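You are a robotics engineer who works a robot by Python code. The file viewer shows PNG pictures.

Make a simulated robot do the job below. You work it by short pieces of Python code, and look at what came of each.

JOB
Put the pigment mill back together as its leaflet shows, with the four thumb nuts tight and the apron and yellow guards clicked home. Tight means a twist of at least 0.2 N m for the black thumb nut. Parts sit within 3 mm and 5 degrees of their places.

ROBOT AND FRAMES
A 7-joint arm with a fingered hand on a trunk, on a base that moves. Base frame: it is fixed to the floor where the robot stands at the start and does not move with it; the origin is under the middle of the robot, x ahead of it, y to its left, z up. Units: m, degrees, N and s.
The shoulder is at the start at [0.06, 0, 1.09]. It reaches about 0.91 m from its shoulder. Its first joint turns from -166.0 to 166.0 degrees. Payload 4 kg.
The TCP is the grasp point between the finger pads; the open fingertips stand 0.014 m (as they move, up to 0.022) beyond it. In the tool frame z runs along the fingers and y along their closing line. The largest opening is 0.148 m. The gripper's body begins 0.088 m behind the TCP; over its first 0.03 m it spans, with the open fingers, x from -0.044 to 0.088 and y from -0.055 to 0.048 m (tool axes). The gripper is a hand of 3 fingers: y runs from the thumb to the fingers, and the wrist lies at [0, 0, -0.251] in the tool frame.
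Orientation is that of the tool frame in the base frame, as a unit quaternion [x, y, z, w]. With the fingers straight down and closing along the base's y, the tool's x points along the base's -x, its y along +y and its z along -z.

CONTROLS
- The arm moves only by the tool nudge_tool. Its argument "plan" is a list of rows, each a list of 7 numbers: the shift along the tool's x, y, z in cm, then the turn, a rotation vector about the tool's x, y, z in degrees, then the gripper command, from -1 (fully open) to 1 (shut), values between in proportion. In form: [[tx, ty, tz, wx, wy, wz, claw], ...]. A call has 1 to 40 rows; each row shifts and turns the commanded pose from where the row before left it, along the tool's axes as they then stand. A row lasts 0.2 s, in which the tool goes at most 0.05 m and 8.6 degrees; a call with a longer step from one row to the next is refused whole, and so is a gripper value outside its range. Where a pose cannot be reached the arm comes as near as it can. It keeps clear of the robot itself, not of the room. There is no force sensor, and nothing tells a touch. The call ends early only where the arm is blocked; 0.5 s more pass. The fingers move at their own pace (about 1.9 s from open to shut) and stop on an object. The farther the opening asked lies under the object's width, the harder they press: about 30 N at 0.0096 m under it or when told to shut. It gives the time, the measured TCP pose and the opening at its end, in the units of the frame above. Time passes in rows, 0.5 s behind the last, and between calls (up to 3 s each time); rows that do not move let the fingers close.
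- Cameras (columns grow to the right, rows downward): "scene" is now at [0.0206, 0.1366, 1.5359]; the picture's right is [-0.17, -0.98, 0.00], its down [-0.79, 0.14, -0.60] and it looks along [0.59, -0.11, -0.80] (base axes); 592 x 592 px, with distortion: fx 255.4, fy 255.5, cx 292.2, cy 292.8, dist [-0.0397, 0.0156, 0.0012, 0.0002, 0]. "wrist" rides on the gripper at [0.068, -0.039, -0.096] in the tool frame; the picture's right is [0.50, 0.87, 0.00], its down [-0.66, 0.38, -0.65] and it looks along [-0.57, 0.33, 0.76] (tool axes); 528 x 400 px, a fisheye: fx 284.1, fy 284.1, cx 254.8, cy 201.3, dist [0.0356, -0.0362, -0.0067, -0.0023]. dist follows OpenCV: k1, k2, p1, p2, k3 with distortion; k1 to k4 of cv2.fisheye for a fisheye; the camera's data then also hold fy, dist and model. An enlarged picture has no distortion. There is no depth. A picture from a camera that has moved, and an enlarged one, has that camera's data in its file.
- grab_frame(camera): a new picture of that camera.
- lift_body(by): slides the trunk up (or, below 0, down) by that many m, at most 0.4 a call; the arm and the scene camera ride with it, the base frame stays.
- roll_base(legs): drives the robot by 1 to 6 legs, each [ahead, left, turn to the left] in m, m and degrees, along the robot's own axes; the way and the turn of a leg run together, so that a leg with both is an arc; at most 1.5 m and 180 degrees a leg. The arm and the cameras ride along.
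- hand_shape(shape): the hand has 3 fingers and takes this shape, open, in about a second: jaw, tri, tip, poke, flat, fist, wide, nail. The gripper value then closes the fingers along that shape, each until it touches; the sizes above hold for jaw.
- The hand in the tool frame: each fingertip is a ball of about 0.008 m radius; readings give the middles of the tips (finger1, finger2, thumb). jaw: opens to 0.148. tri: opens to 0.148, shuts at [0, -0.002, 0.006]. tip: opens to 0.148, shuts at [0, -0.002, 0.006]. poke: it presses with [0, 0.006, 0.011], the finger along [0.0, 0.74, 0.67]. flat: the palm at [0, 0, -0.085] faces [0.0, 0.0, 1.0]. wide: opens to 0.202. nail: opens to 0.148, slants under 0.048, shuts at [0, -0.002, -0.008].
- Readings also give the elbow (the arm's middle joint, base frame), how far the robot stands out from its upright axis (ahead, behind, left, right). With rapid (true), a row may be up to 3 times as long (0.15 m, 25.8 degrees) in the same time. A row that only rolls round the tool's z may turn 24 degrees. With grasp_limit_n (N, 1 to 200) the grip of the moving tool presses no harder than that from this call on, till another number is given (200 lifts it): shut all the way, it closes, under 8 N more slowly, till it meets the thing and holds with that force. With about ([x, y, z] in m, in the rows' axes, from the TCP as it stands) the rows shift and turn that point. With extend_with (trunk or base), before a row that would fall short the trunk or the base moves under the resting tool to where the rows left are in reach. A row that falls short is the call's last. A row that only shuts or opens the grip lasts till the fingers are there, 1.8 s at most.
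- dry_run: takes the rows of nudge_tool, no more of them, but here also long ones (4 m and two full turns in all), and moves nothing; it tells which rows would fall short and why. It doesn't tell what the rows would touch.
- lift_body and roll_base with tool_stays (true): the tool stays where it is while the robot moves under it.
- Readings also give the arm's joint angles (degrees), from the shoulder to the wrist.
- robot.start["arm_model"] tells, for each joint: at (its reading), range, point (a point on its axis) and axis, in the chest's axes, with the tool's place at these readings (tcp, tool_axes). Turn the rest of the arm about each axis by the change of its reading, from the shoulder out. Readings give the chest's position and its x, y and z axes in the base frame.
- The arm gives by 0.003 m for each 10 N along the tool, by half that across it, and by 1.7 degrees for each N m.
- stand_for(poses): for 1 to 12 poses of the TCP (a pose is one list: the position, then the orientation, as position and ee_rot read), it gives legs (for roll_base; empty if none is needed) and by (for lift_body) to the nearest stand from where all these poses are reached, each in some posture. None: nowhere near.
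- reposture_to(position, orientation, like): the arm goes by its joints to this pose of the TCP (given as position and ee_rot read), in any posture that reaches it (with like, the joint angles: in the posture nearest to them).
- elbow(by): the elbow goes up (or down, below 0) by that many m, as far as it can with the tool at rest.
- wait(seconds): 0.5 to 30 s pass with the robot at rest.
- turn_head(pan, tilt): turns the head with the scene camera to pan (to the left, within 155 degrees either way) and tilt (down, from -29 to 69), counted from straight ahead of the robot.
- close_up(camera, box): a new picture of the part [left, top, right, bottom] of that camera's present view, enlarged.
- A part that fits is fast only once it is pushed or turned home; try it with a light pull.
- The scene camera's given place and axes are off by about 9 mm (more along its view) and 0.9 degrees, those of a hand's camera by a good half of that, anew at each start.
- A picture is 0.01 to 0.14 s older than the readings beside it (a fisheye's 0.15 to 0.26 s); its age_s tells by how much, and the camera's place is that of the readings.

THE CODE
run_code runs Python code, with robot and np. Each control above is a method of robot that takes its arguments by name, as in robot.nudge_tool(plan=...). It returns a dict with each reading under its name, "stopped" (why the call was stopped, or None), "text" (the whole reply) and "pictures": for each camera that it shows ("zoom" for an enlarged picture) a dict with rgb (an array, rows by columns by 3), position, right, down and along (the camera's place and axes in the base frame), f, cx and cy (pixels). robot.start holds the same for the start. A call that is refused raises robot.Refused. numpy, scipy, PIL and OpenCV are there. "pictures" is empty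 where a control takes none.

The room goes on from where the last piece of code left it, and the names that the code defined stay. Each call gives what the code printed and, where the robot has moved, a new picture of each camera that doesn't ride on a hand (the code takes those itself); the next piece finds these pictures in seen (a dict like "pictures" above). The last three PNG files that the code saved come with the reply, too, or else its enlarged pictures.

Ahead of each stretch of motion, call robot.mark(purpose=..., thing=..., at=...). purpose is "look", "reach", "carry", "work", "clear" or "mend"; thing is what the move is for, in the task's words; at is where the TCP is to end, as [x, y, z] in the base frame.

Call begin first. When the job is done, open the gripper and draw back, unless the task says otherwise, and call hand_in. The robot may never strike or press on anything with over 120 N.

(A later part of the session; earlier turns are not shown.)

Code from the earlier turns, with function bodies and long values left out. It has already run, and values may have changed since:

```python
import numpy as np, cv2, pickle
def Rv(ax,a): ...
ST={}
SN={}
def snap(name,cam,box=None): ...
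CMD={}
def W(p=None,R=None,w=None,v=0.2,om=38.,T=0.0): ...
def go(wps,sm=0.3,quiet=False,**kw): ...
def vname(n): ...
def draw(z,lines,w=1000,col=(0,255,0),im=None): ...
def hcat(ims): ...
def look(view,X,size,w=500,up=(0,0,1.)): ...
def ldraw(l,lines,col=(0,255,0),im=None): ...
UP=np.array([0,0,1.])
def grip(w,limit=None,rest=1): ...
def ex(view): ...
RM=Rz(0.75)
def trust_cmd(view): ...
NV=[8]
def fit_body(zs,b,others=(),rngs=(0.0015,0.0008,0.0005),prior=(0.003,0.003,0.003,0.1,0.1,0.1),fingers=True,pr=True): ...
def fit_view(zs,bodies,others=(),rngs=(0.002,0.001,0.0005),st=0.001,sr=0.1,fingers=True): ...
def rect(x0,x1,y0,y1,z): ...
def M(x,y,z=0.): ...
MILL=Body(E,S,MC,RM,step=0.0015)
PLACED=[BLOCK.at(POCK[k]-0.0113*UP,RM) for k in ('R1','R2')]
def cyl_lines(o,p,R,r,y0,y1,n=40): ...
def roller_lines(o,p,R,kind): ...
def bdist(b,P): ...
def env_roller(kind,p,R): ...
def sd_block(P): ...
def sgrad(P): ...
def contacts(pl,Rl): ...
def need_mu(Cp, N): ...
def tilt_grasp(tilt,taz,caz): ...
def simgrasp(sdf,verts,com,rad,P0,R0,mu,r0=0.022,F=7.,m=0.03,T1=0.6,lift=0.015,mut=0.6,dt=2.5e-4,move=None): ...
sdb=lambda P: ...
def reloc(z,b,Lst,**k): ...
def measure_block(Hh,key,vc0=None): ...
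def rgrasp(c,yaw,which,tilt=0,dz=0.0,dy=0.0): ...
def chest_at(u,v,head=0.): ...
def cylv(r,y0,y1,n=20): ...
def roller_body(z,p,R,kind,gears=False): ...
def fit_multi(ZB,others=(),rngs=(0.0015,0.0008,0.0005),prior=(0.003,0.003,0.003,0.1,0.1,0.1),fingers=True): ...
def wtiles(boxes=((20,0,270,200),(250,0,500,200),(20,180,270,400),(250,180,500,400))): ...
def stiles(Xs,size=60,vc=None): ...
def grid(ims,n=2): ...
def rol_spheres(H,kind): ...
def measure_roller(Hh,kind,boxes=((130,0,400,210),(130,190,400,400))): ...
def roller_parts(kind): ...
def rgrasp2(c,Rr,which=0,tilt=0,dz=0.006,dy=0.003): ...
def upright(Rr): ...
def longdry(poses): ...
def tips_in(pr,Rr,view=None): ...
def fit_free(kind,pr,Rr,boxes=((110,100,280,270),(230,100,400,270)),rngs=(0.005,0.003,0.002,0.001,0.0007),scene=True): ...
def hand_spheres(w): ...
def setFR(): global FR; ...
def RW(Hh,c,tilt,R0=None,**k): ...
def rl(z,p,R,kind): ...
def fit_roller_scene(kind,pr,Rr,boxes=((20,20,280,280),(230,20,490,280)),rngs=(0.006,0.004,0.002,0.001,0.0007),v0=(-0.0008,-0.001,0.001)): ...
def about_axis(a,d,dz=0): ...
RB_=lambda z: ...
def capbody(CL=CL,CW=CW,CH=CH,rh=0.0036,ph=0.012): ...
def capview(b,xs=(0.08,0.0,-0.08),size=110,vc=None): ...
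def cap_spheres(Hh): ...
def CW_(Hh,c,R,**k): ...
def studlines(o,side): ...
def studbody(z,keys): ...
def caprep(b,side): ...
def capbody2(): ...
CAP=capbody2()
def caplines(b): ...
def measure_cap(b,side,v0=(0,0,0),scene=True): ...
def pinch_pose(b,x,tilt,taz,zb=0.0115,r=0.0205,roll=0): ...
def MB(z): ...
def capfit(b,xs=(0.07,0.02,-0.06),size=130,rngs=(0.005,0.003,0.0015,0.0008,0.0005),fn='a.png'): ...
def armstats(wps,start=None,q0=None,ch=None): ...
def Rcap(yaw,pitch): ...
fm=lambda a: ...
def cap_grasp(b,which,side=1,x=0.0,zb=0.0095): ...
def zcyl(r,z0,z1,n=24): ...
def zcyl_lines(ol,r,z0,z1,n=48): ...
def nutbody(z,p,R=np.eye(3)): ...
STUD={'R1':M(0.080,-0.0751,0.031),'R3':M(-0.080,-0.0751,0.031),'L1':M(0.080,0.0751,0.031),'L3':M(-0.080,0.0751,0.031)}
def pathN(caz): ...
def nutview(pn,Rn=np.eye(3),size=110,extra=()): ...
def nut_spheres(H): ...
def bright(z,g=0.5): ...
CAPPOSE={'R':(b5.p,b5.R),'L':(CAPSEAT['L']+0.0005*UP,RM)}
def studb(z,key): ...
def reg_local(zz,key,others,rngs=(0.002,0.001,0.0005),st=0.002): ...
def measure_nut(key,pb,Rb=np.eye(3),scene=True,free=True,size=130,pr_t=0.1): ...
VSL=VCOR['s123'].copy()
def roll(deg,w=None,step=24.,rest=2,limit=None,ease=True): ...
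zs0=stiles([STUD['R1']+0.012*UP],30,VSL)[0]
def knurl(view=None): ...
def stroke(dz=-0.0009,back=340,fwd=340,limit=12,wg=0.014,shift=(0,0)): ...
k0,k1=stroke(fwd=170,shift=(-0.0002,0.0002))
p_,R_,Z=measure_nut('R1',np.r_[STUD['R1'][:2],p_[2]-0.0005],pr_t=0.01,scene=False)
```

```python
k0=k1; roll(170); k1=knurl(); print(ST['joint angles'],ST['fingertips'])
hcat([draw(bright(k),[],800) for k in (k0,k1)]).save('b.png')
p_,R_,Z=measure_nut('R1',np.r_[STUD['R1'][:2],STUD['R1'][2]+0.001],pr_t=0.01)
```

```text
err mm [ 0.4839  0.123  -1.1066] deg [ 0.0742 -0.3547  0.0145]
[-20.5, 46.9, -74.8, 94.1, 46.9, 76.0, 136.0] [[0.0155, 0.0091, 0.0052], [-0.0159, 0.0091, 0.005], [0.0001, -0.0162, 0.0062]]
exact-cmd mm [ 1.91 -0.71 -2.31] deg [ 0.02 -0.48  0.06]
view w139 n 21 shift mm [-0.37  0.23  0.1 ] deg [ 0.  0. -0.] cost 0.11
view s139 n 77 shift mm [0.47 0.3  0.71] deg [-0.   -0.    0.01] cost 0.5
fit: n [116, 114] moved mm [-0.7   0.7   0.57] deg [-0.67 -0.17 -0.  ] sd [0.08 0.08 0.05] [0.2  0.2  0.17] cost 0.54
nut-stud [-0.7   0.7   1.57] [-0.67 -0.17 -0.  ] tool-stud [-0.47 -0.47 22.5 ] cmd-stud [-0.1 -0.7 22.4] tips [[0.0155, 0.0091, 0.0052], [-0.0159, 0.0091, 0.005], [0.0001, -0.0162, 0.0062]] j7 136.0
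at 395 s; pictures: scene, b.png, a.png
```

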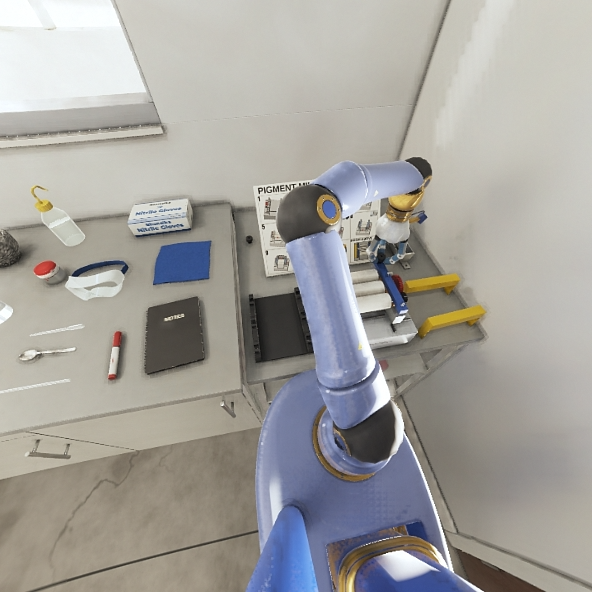

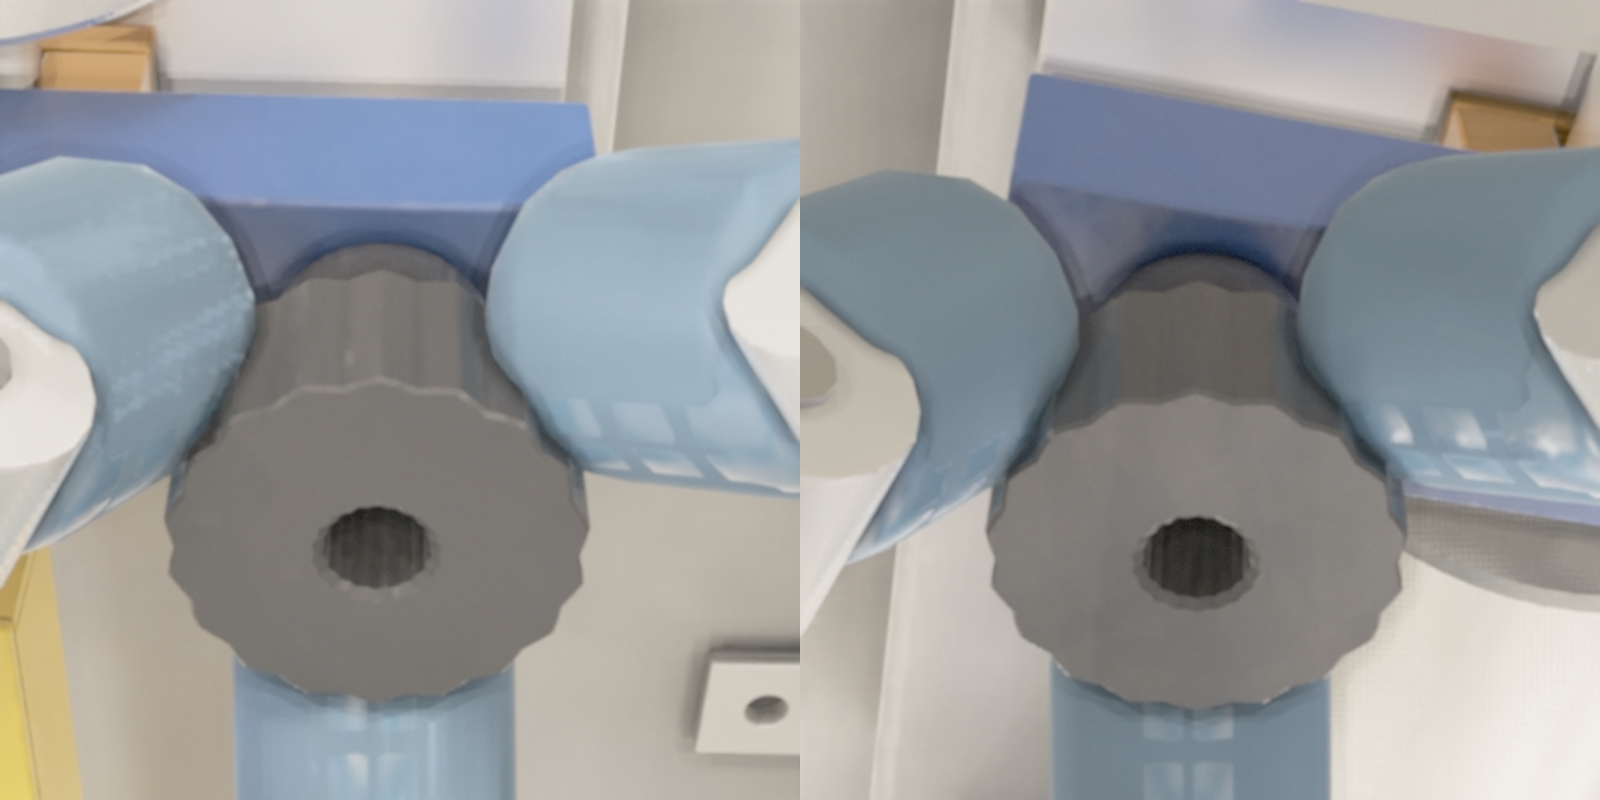

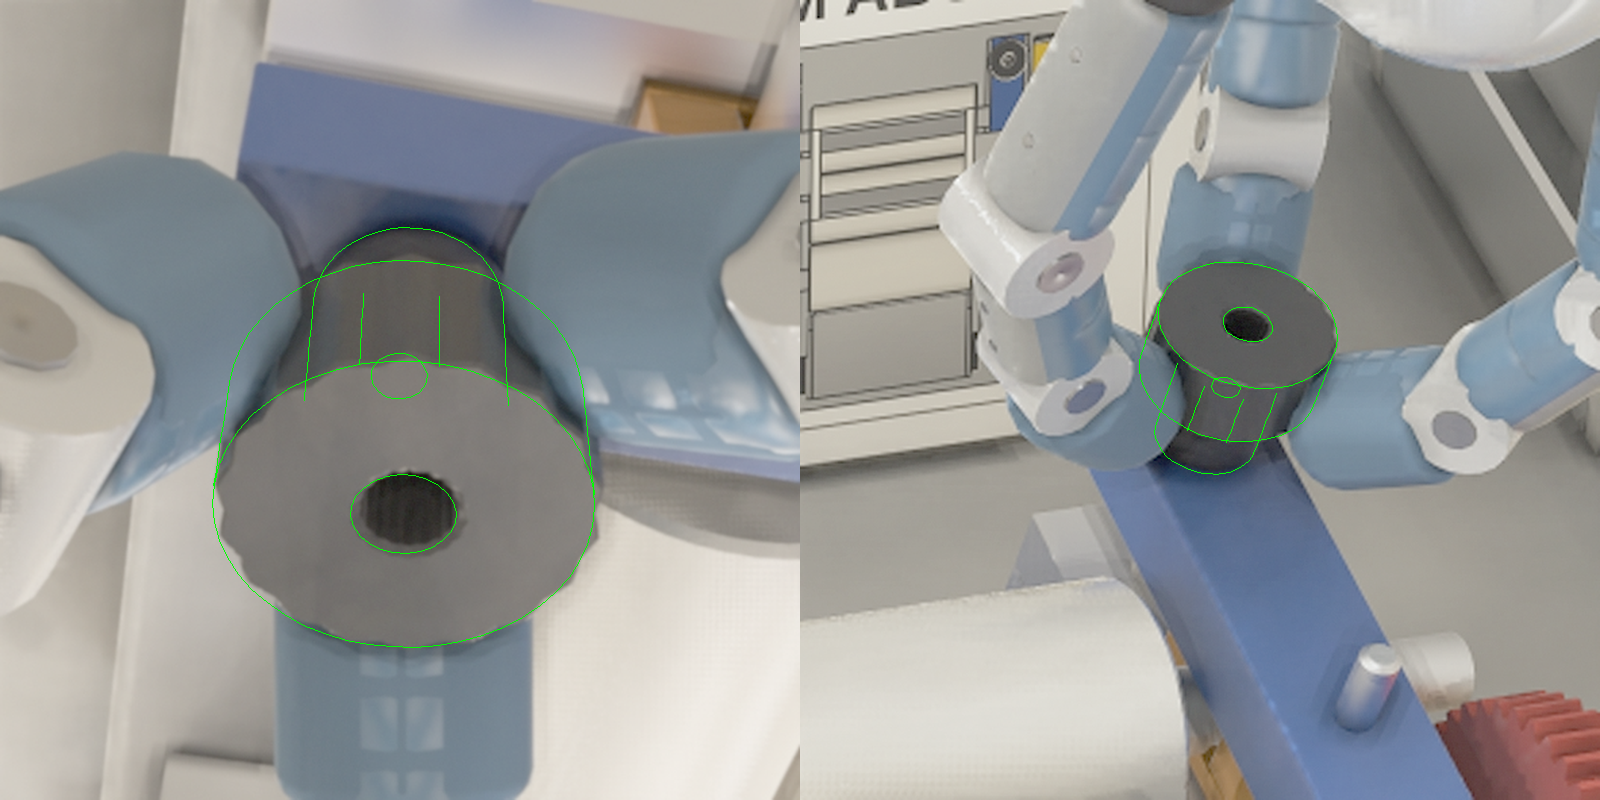

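```python
grip(0.037,rest=0)
NV[0]+=1; zs1=stiles([STUD['R1']+0.012*UP],30,VSL)[0]
p_,R_,Z=measure_nut('R1',np.r_[STUD['R1'][:2],STUD['R1'][2]+0.001],pr_t=0.01)
hcat([draw(bright(y),[]) for y in (zs0,zs1)]).save('b.png')
```

```text
t 397.0 width 0.0366 r [0.0265 0.0264 0.026 ] z [0.0059 0.0064 0.0061] None
exact-cmd mm [2.08 0.6  0.01] deg [ 0.03 -0.46  0.02]
view w141 n 51 shift mm [0.18 0.66 0.84] deg [0. 0. 0.] cost 0.21
view s141 n 79 shift mm [0.43 0.17 0.58] deg [ 0.   -0.    0.01] cost 0.52
fit: n [72, 139] moved mm [ 0.47  0.28 -0.4 ] deg [-0.46 -0.78 -0.  ] sd [0.08 0.07 0.05] [0.19 0.22 0.17] cost 0.55
nut-stud [0.47 0.28 0.6 ] [-0.46 -0.78  0.  ] tool-stud [ 0.08 -0.04 23.24] cmd-stud [-0.1 -0.7 22.4] tips [[0.0234, 0.0124, 0.0059], [-0.023, 0.0129, 0.0064], [0.0008, -0.026, 0.0061]] j7 136.1
at 397 s; pictures: scene, a.png, b.png
```

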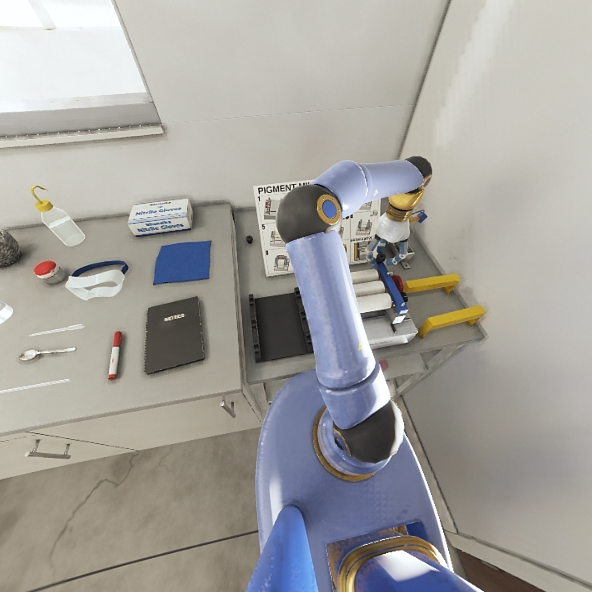

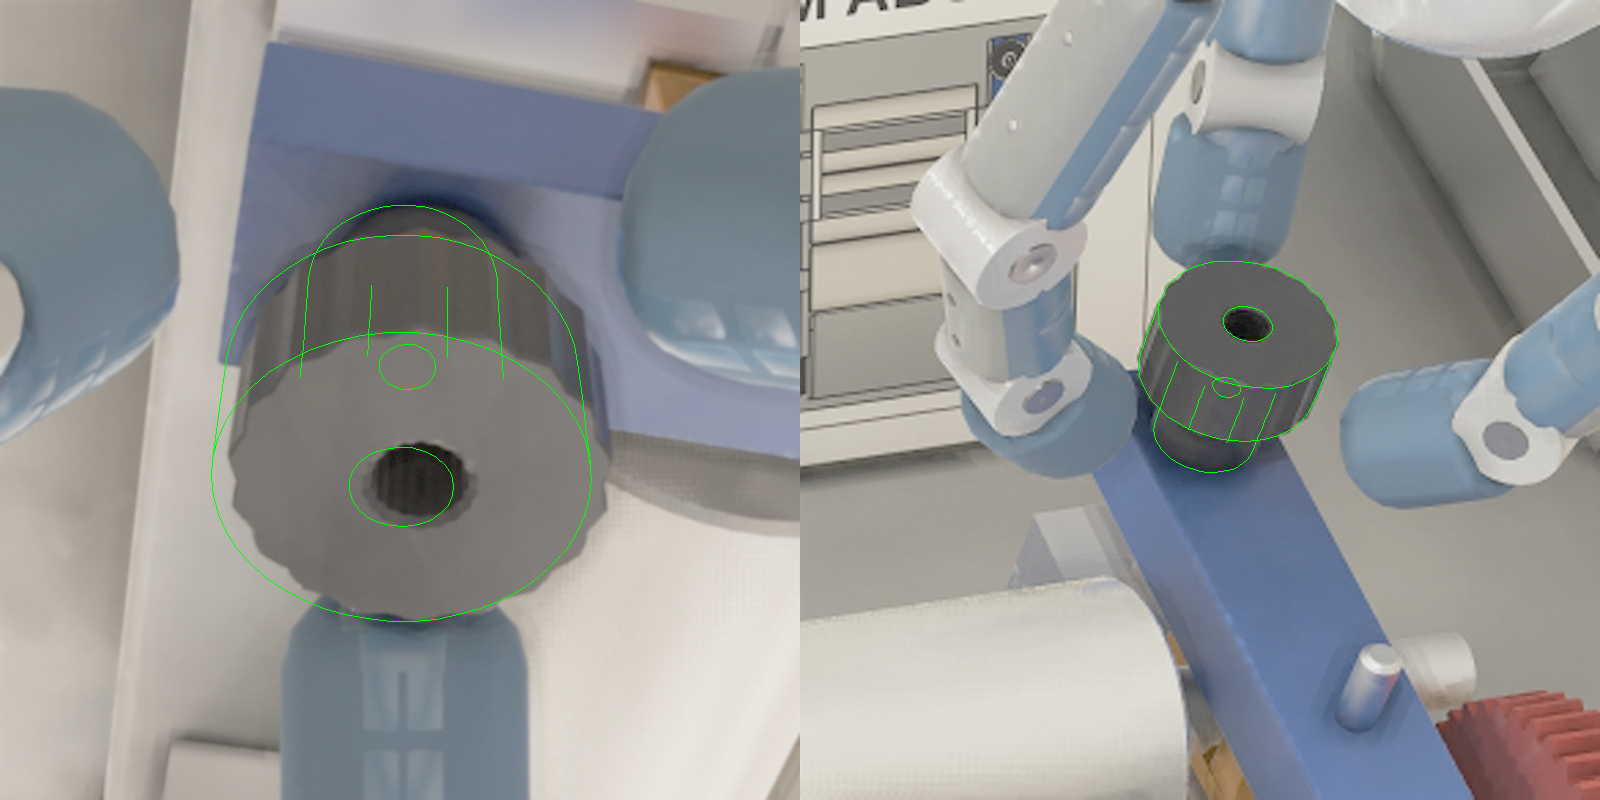

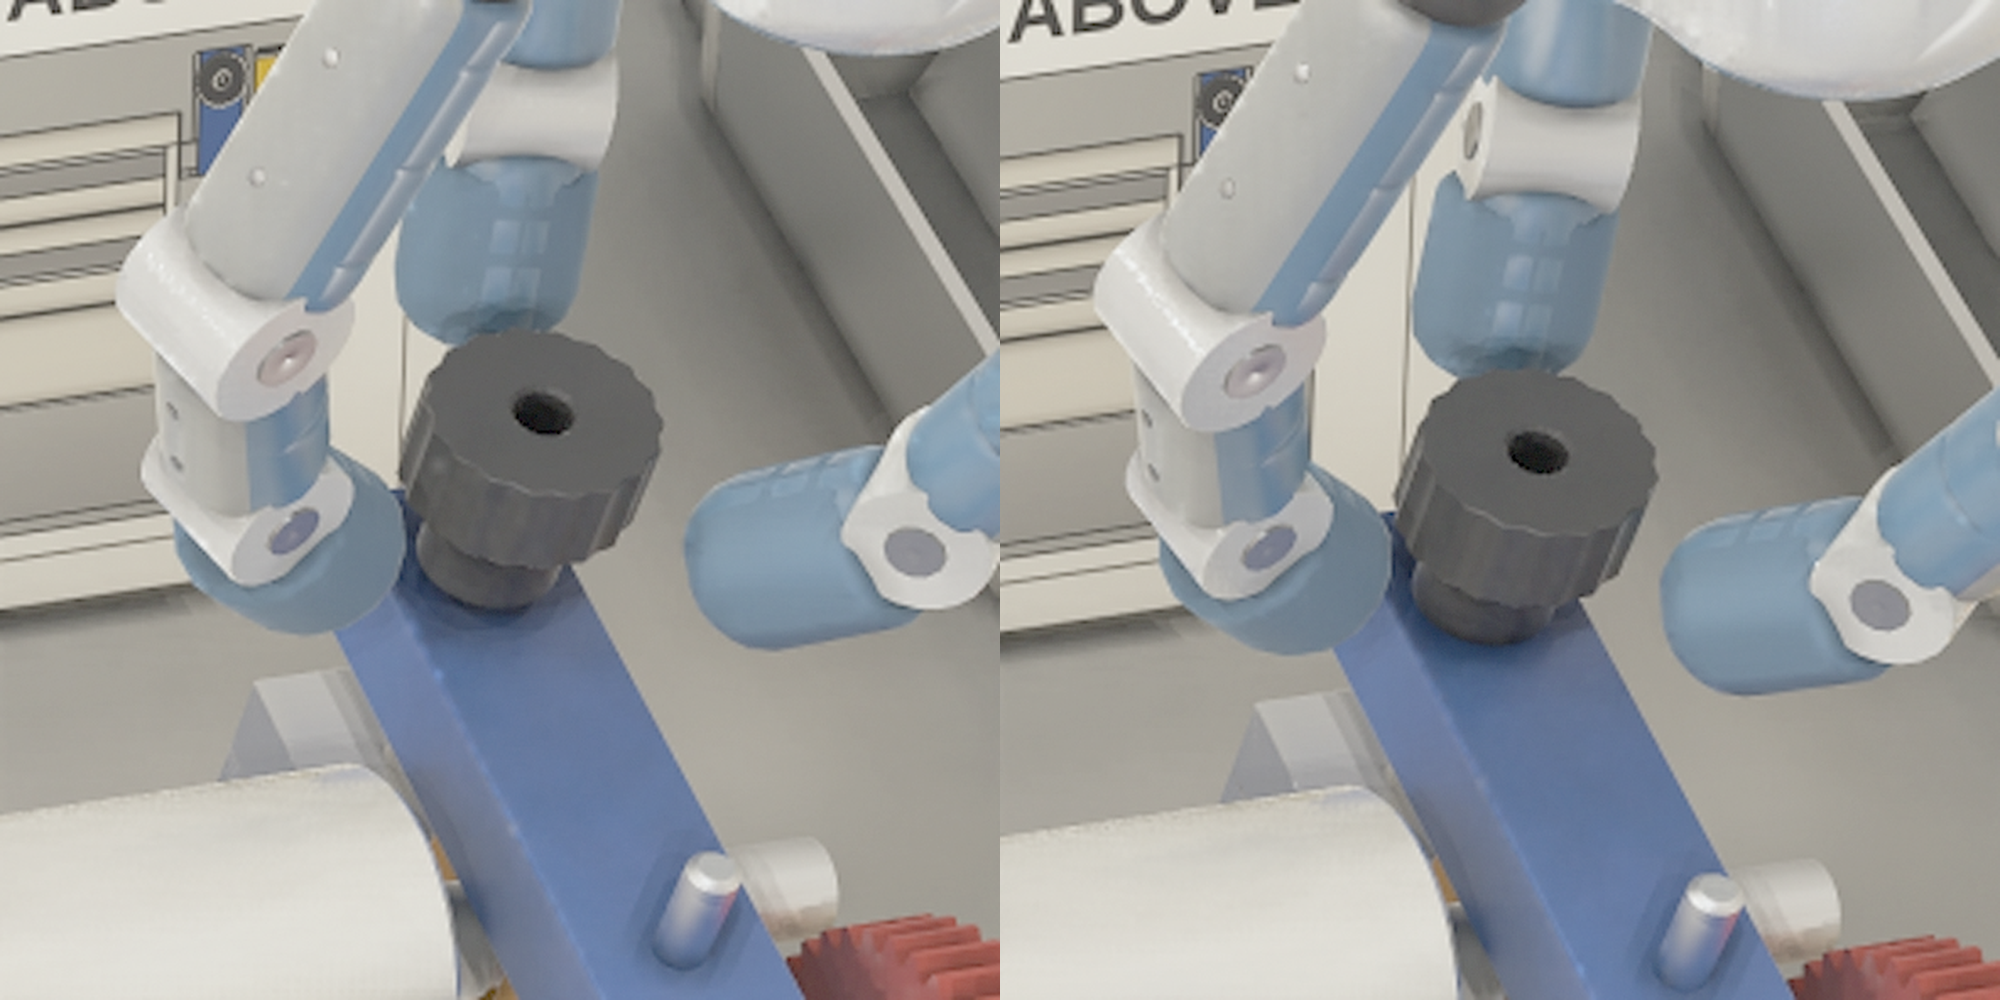

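```python
roll(-240,rest=0)
go([W(CMD['p']+np.array([-0.0002,0.0002,0.0]),None,w=0.032,T=0.2)],sm=0.0,quiet=True)
grip(0.012,16,rest=2); k0=knurl(); ex(vname(k0['name']))
roll(130); k1=knurl(); ex(vname(k1['name'])); print(ST['joint angles'],ST['fingertips'])
hcat([draw(bright(k),[],800) for k in (k0,k1)]).save('b.png')
```

```text
err mm [0.5038 0.221  0.1934] deg [-0.0142 -0.2559  0.2464]
err mm [0.7038 0.021  0.0934] deg [ 0.1422 -0.2133 -0.1161]
t 401.9 width 0.0214 r [0.0177 0.0163 0.0173] z [0.0051 0.005  0.0048] None
exact-cmd mm [ 1.75 -0.36 -0.81] deg [ 0.08 -0.1  -0.08]
err mm [-1.2959  0.2237 -0.7066] deg [ 0.2095 -0.2474 -0.1741]
exact-cmd mm [-0.86  0.62 -1.  ] deg [ 0.14 -0.25 -0.15]
[-10.1, 33.3, -52.0, 94.3, 28.4, 66.5, 39.3] [[0.0151, 0.0093, 0.0051], [-0.0143, 0.0079, 0.005], [0.0004, -0.0174, 0.0057]]
at 404 s; pictures: scene, b.png
```

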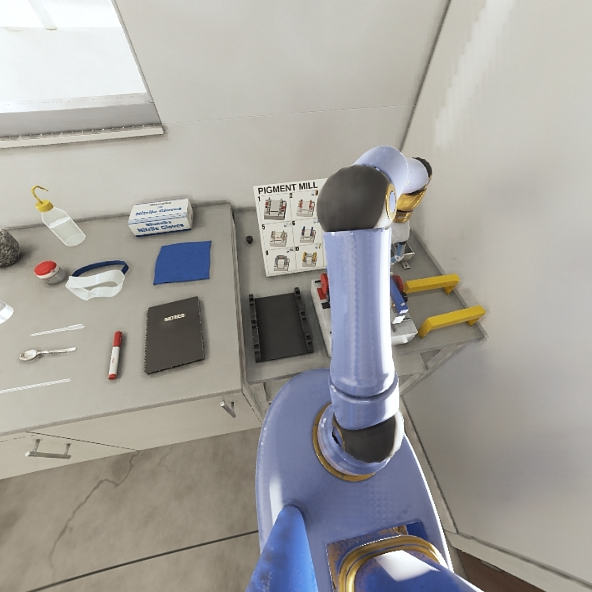

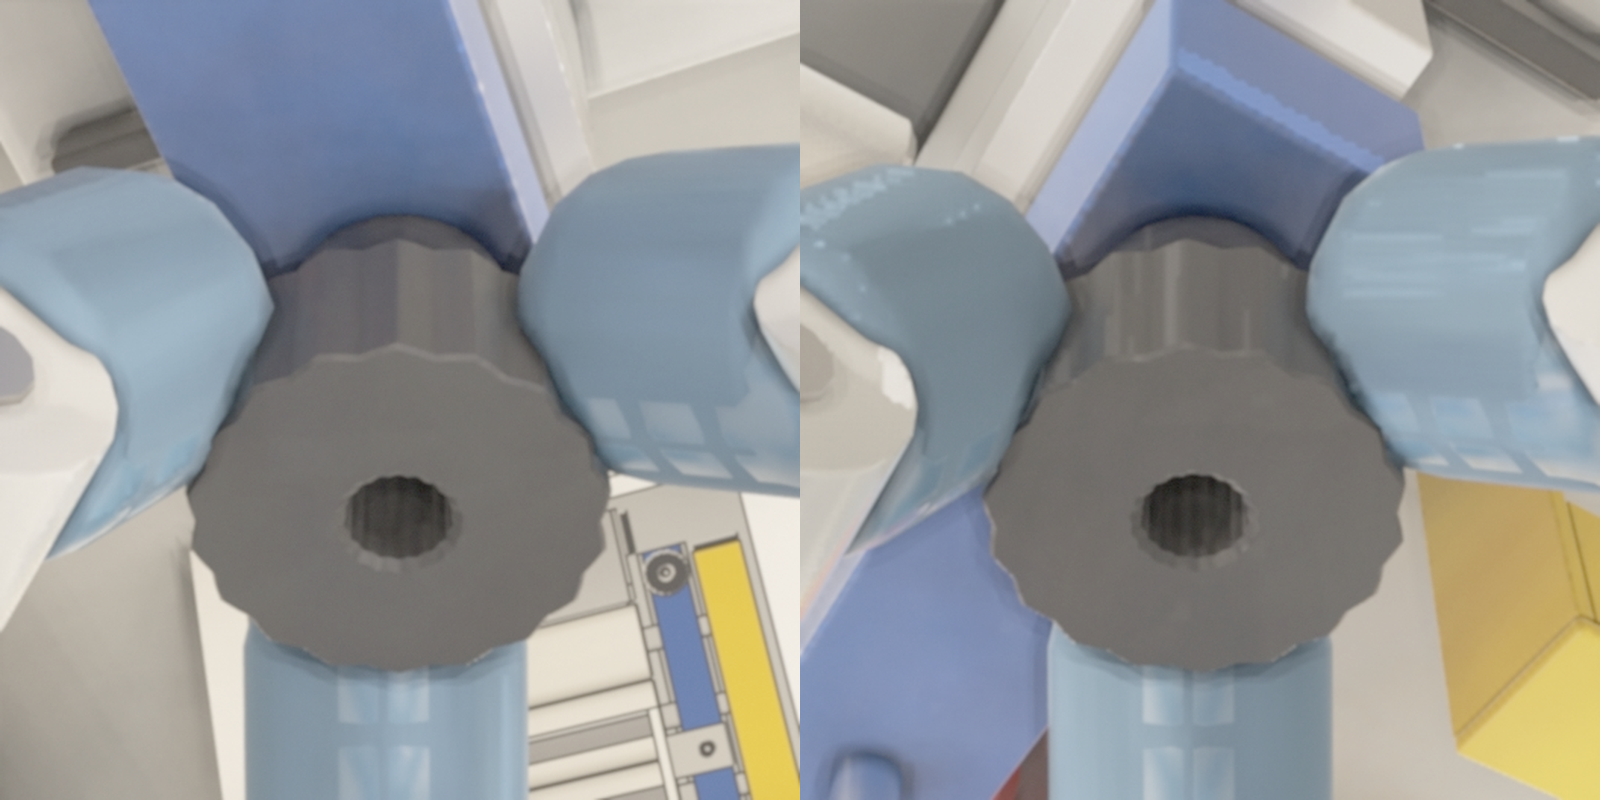

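```python
k0=k1
roll(110); k1=knurl(); ex(vname(k1['name'])); print(ST['joint angles'],ST['fingertips'])
hcat([draw(bright(k),[],800) for k in (k0,k1)]).save('b.png')
```

```text
err mm [ 0.591   1.4726 -1.4066] deg [-0.1402 -0.2144 -0.1473]
exact-cmd mm [ 1.44  2.53 -0.21] deg [-0.19 -0.15 -0.12]
[-20.7, 46.4, -74.2, 94.1, 46.2, 75.5, 136.9] [[0.0172, 0.0089, 0.0052], [-0.0143, 0.0098, 0.0051], [-0.0003, -0.016, 0.005]]
at 406 s; pictures: scene, b.png
```

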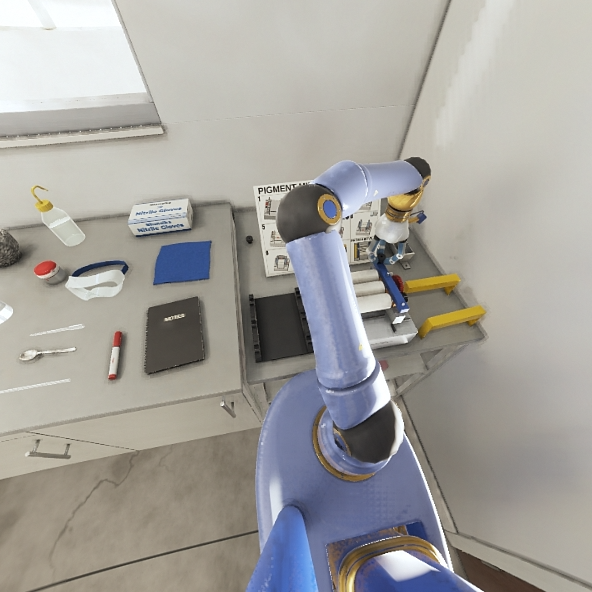

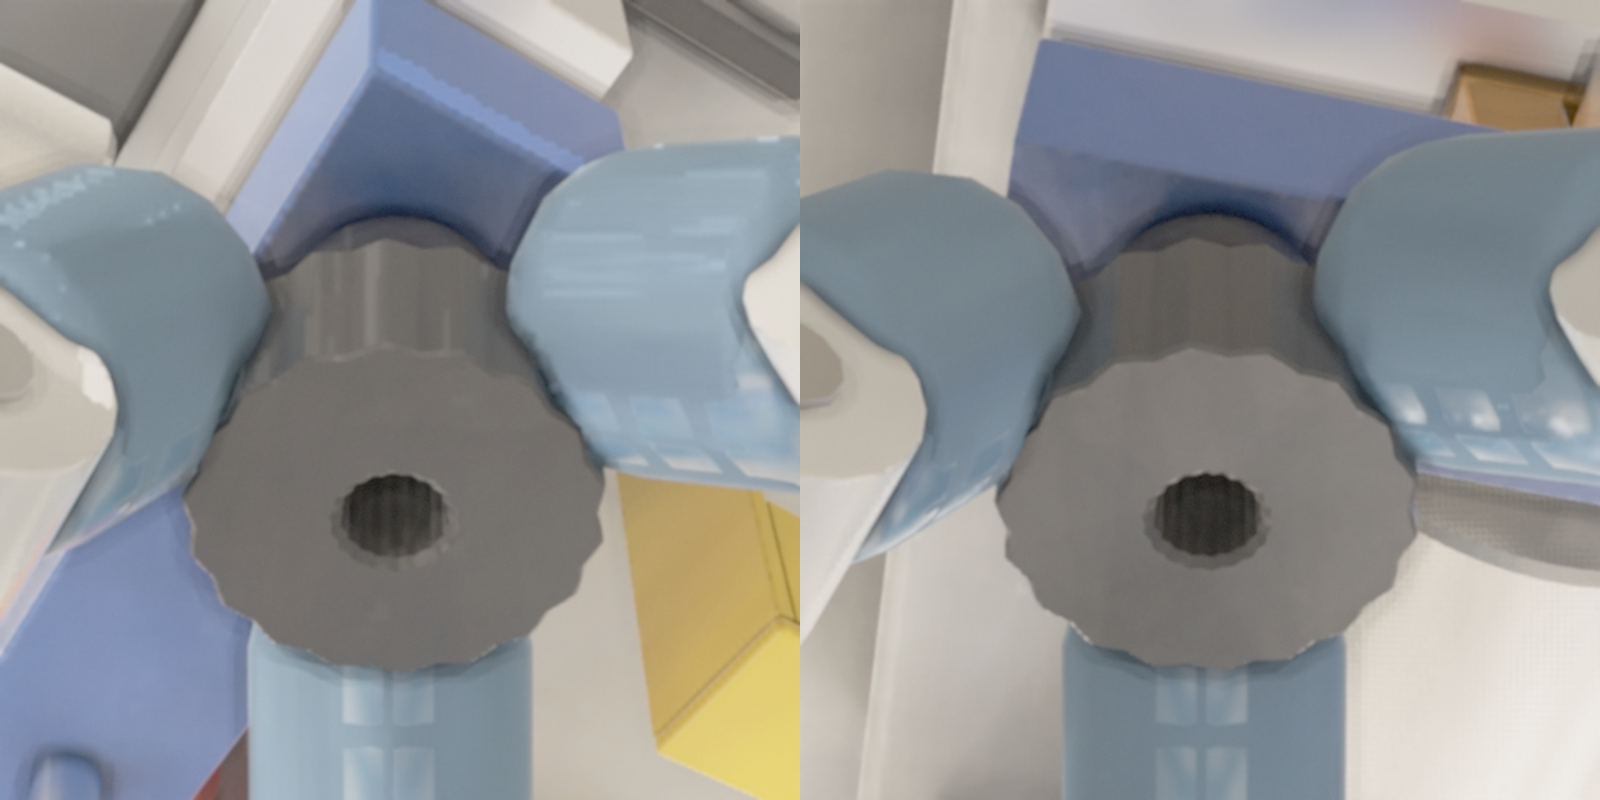

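```python
grip(0.037,rest=0)
NV[0]+=1; zs2=stiles([STUD['R1']+0.012*UP],30,VSL)[0]
roll(-330,rest=0)
go([W(CMD['p']+np.array([0,0,-0.0004]),None,w=0.032,T=0.2)],sm=0.0,quiet=True)
grip(0.012,16,rest=2); k0=knurl(); ex(vname(k0['name']))
roll(110); k1=knurl(); ex(vname(k1['name'])); print(ST['joint angles'],ST['fingertips'])
hcat([draw(bright(k),[],800) for k in (k0,k1)]).save('b.png')
hcat([draw(bright(y),[]) for y in (zs1,zs2)]).save('a.png')
```

```text
t 406.7 width 0.038 r [0.0268 0.0267 0.0259] z [0.0057 0.0044 0.0056] None
err mm [ 0.1939  0.0226 -0.2066] deg [ 0.0603 -0.2212  0.1428]
err mm [ 0.3717  0.3947 -0.2066] deg [ 0.0904 -0.3317 -0.0112]
t 412.4 width 0.0262 r [0.0177 0.018  0.0171] z [0.0044 0.0045 0.0038] None
exact-cmd mm [ 0.5   0.72 -0.56] deg [ 0.11 -0.23  0.02]
err mm [ 0.6258  0.1389 -0.4066] deg [-0.0733 -0.0881  0.0382]
exact-cmd mm [ 1.03  0.17 -0.76] deg [-0.05 -0.19 -0.08]
[5.7, 26.7, -28.2, 94.1, 13.9, 62.6, -59.6] [[0.0152, 0.009, 0.0044], [-0.0154, 0.0093, 0.0045], [-0.0002, -0.0171, 0.0038]]
at 415 s; pictures: scene, b.png, a.png
```

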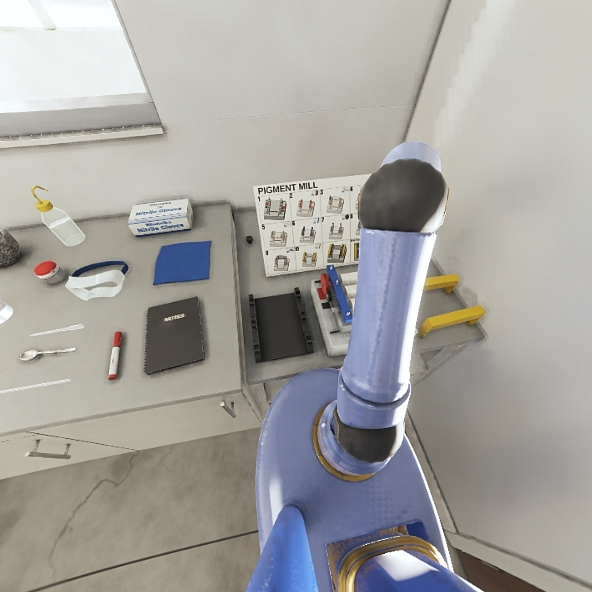

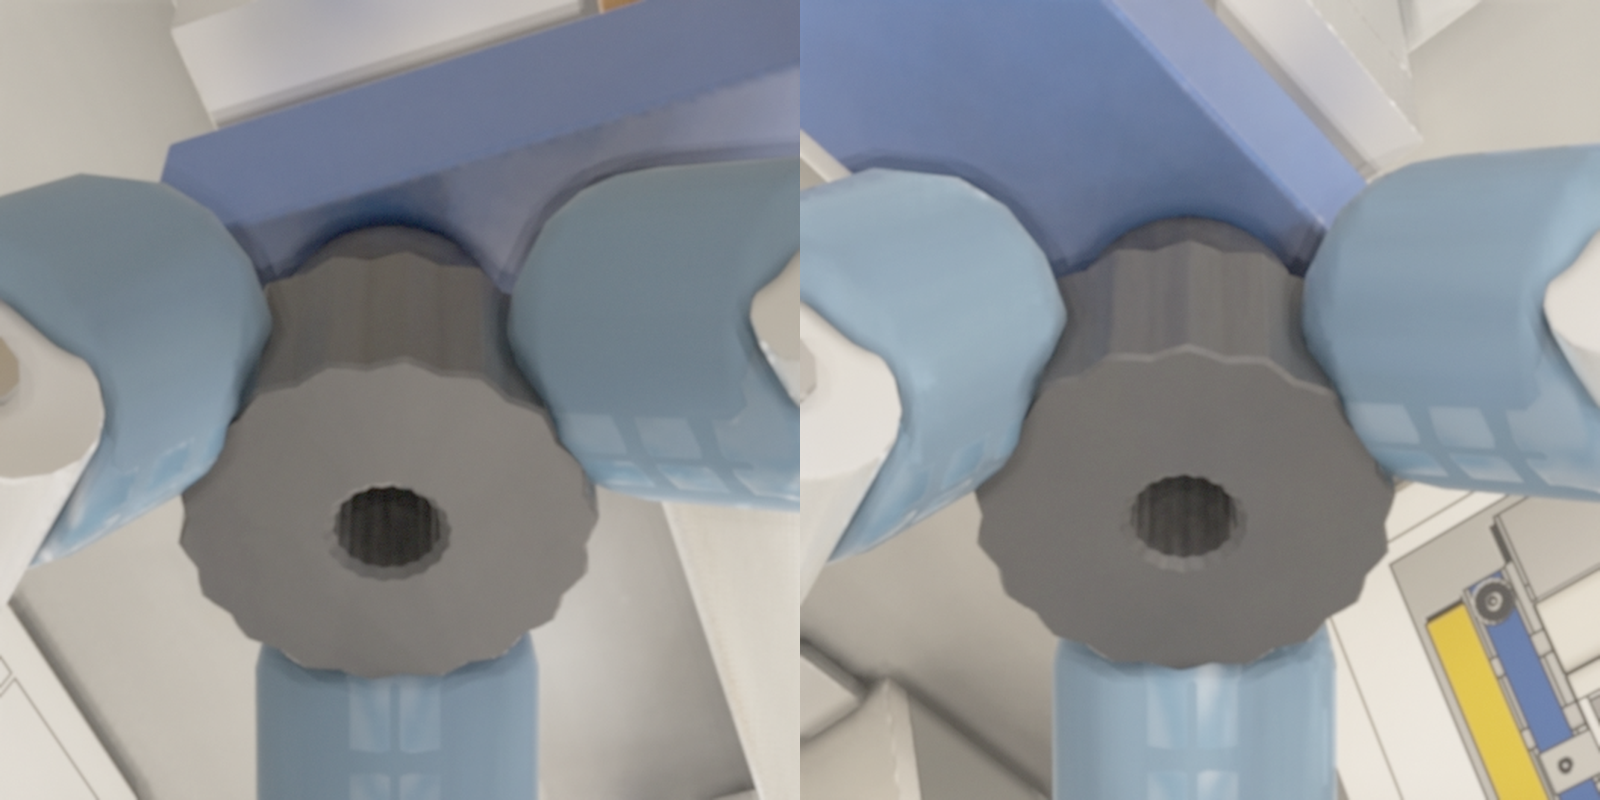

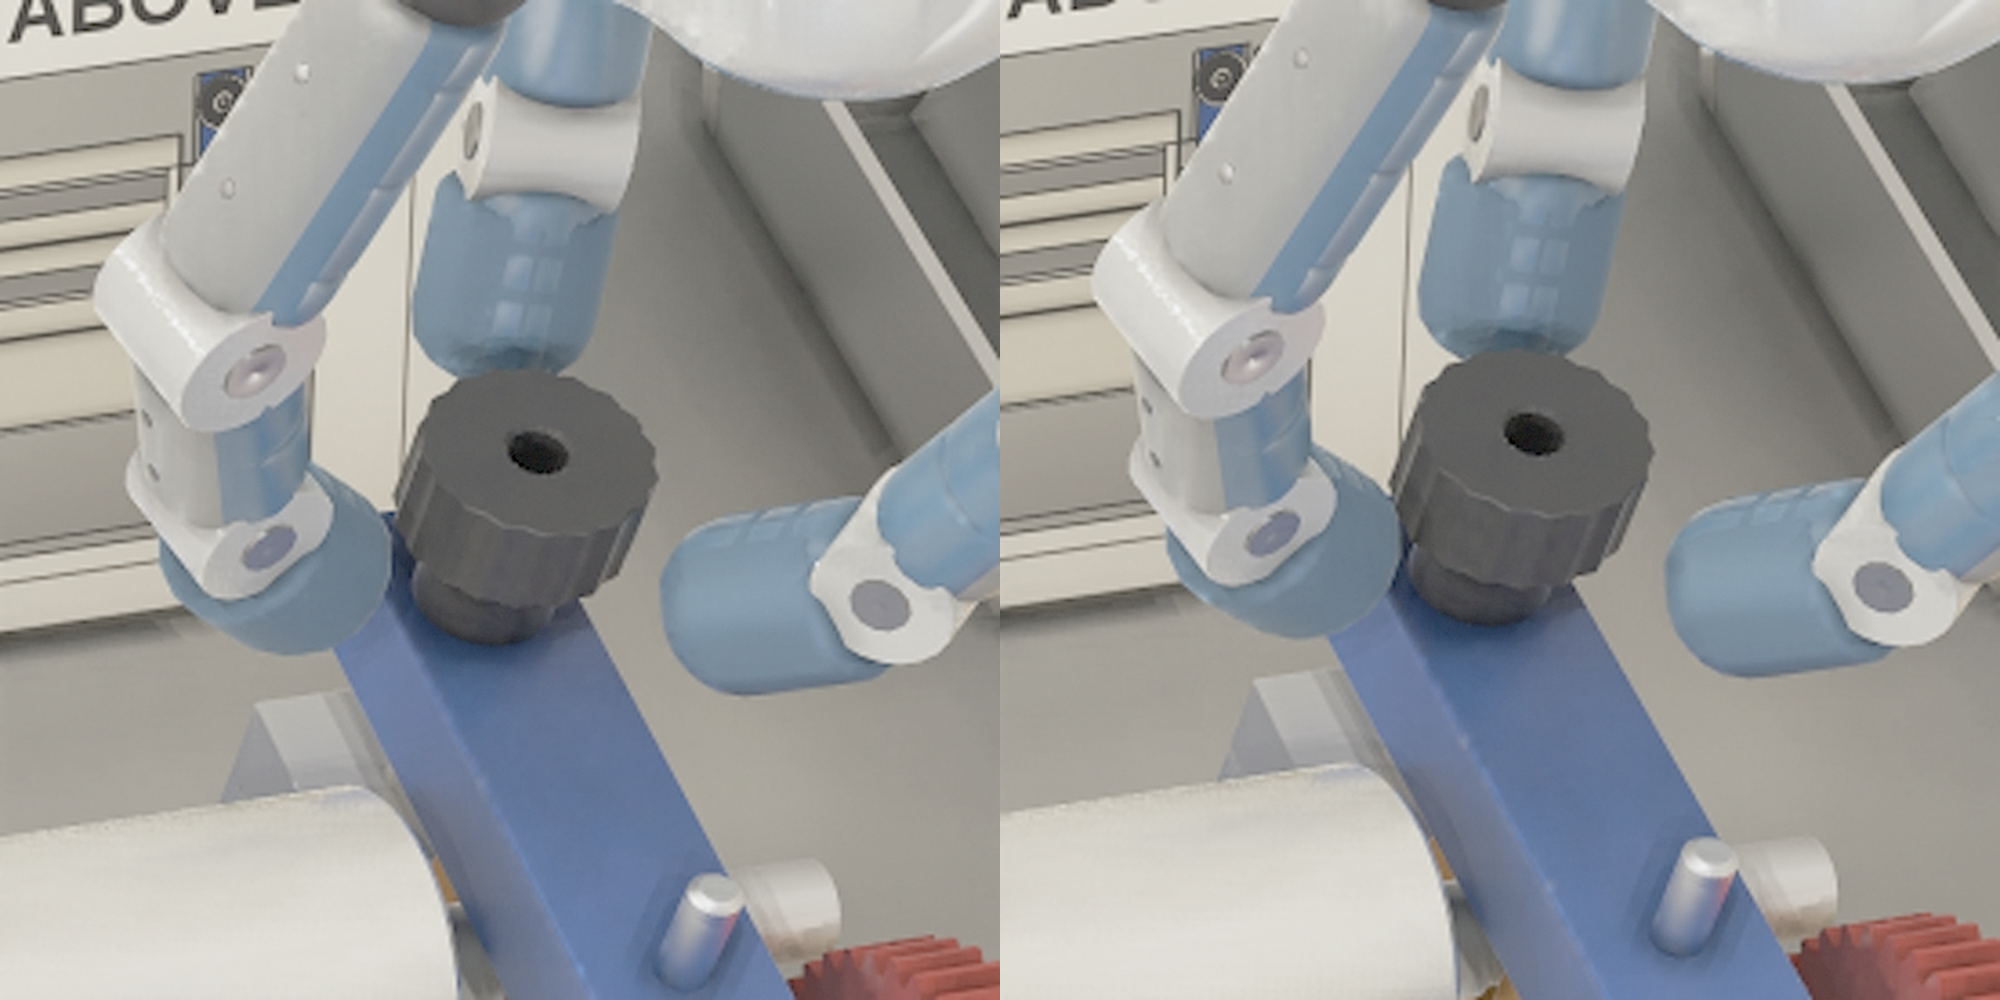

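```python
zz=wtiles(((20,0,270,200),(250,0,500,200),(0,100,200,300),(320,100,520,300)))
V=vname(zz[0]['name'])
s_=vname(zs2['name'])
grid([draw(bright(SN[V],0.7),caplines(CAP.at(*CAPPOSE['R'])),1000),draw(bright(zz[0],0.7),caplines(CAP.at(*CAPPOSE['R'])),1000)]).save('a.png')
ims=[]
for v in (vname(zs1['name']),s_):
    l=look(v,M(0,-0.075,0.03),0.22,900); ims.append(ldraw(l,caplines(CAP.at(*CAPPOSE['R']))))
hcat(ims).save('b.png')
```

```text
exact-cmd mm [ 1.03  0.17 -0.76] deg [-0.05 -0.19 -0.08]
at 415 s; pictures: a.png, b.png
```

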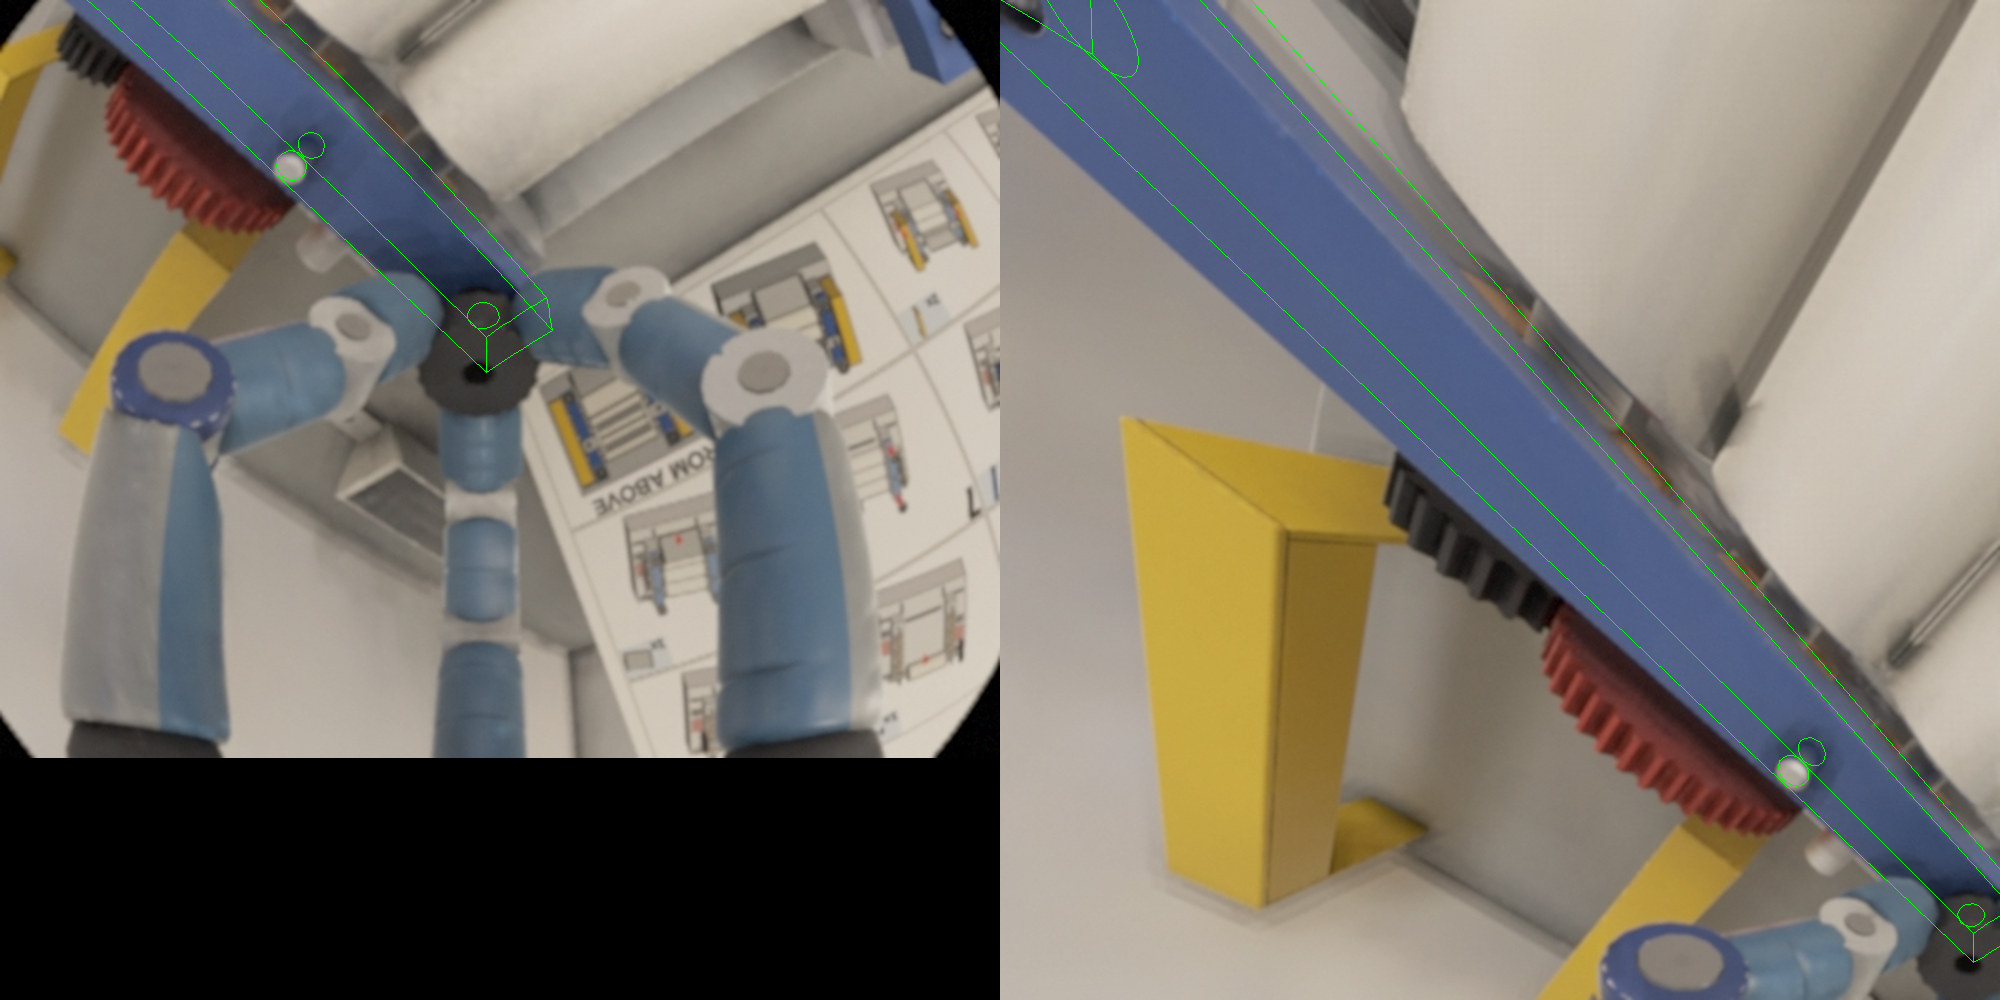

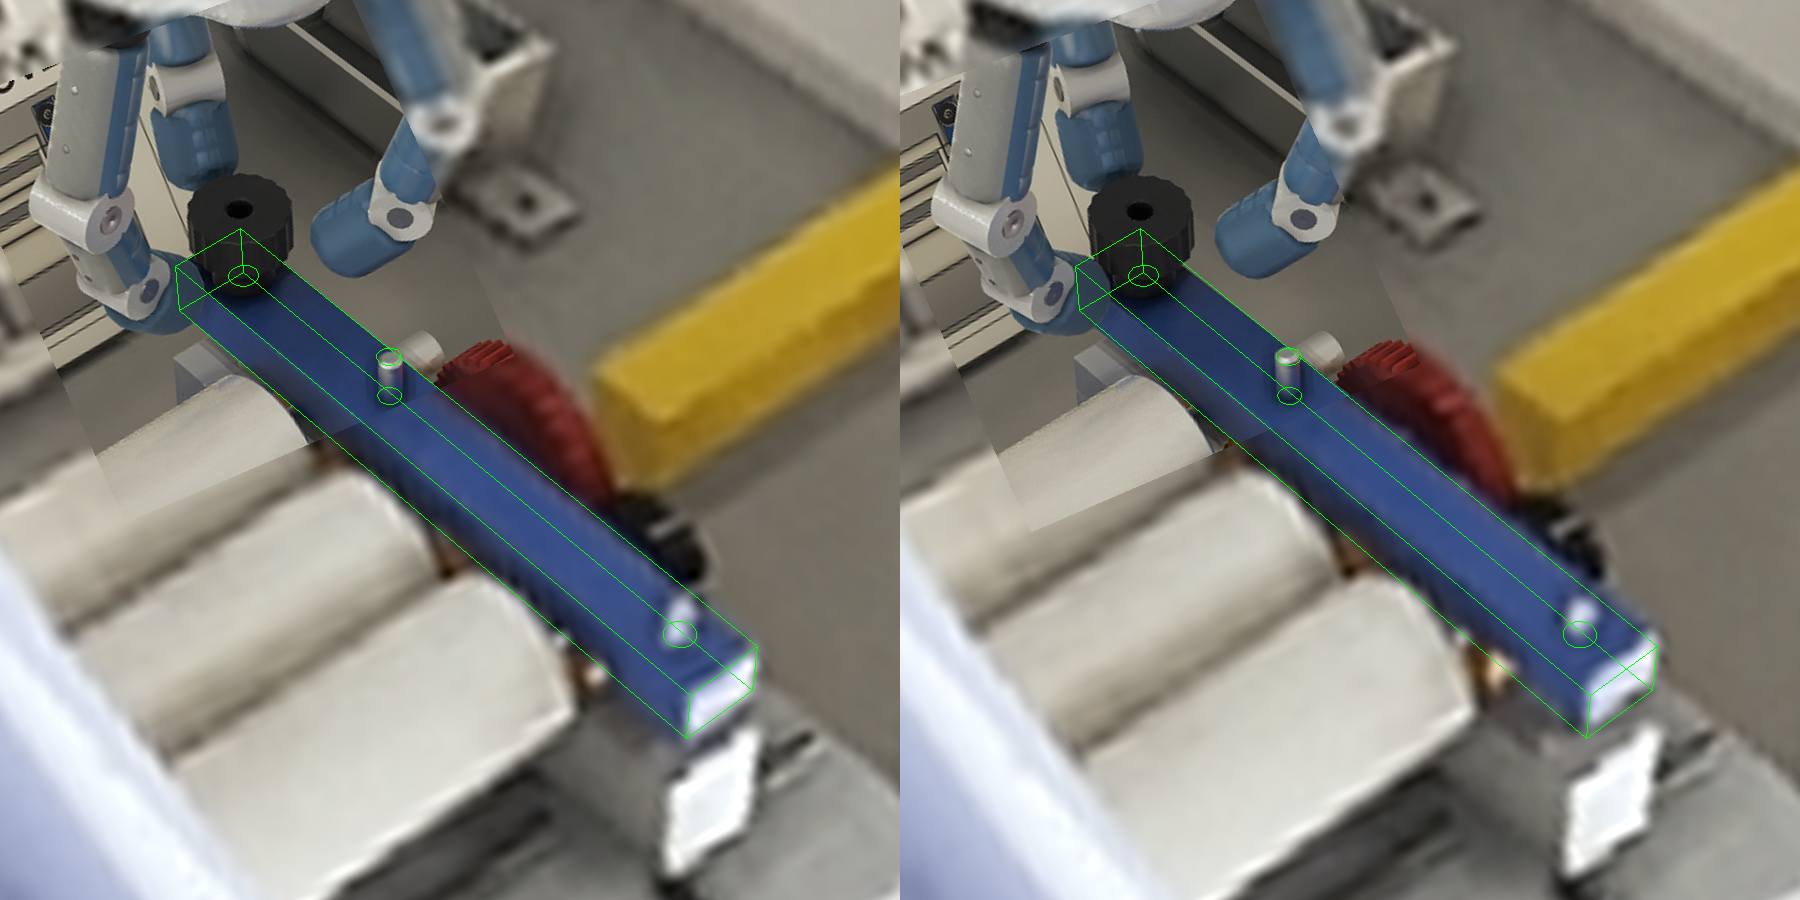

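```python
def cap_pitched(a,side='R',xf=0.0599):
    p0,R0=CAPPOSE[side]; D=Rv(RM[:,1],a); F=M(xf,0,0.0157); F=p0+RM@np.array([xf,0,0]); return CAP.at(F+D@(p0-F),D@R0)
b=cap_pitched(2.7)
fit_view(zz,[MILL]+PLACED+RB_(zz[0]),[b],st=0.001,sr=0.05)
b=fit_body(zz[:3],b,prior=(0.001,0.001,0.003,0.02,0.05,0.01),rngs=(0.002,0.001,0.0005))
caprep(b,'R')
hcat([draw(bright(y,0.7),caplines(b)) for y in (zz[0],zz[1])]).save('a.png')
```

```text
view w148 n 580 shift mm [ 0.41  0.59 -0.14] deg [-0.04  0.    0.01] cost 0.52
fit: n [135, 9, 51] moved mm [-1.24 -0.13  0.41] deg [-1.05  1.02  0.38] sd [0.09 0.11 0.23] [0.21 0.16 0.09] cost 0.17
holes rear/front mm [array([-1.5,  0.4, -1.3]), array([-1.2, -0.3,  9.1])] deg [-1.16  3.72  0.24]
at 415 s; pictures: a.png
```

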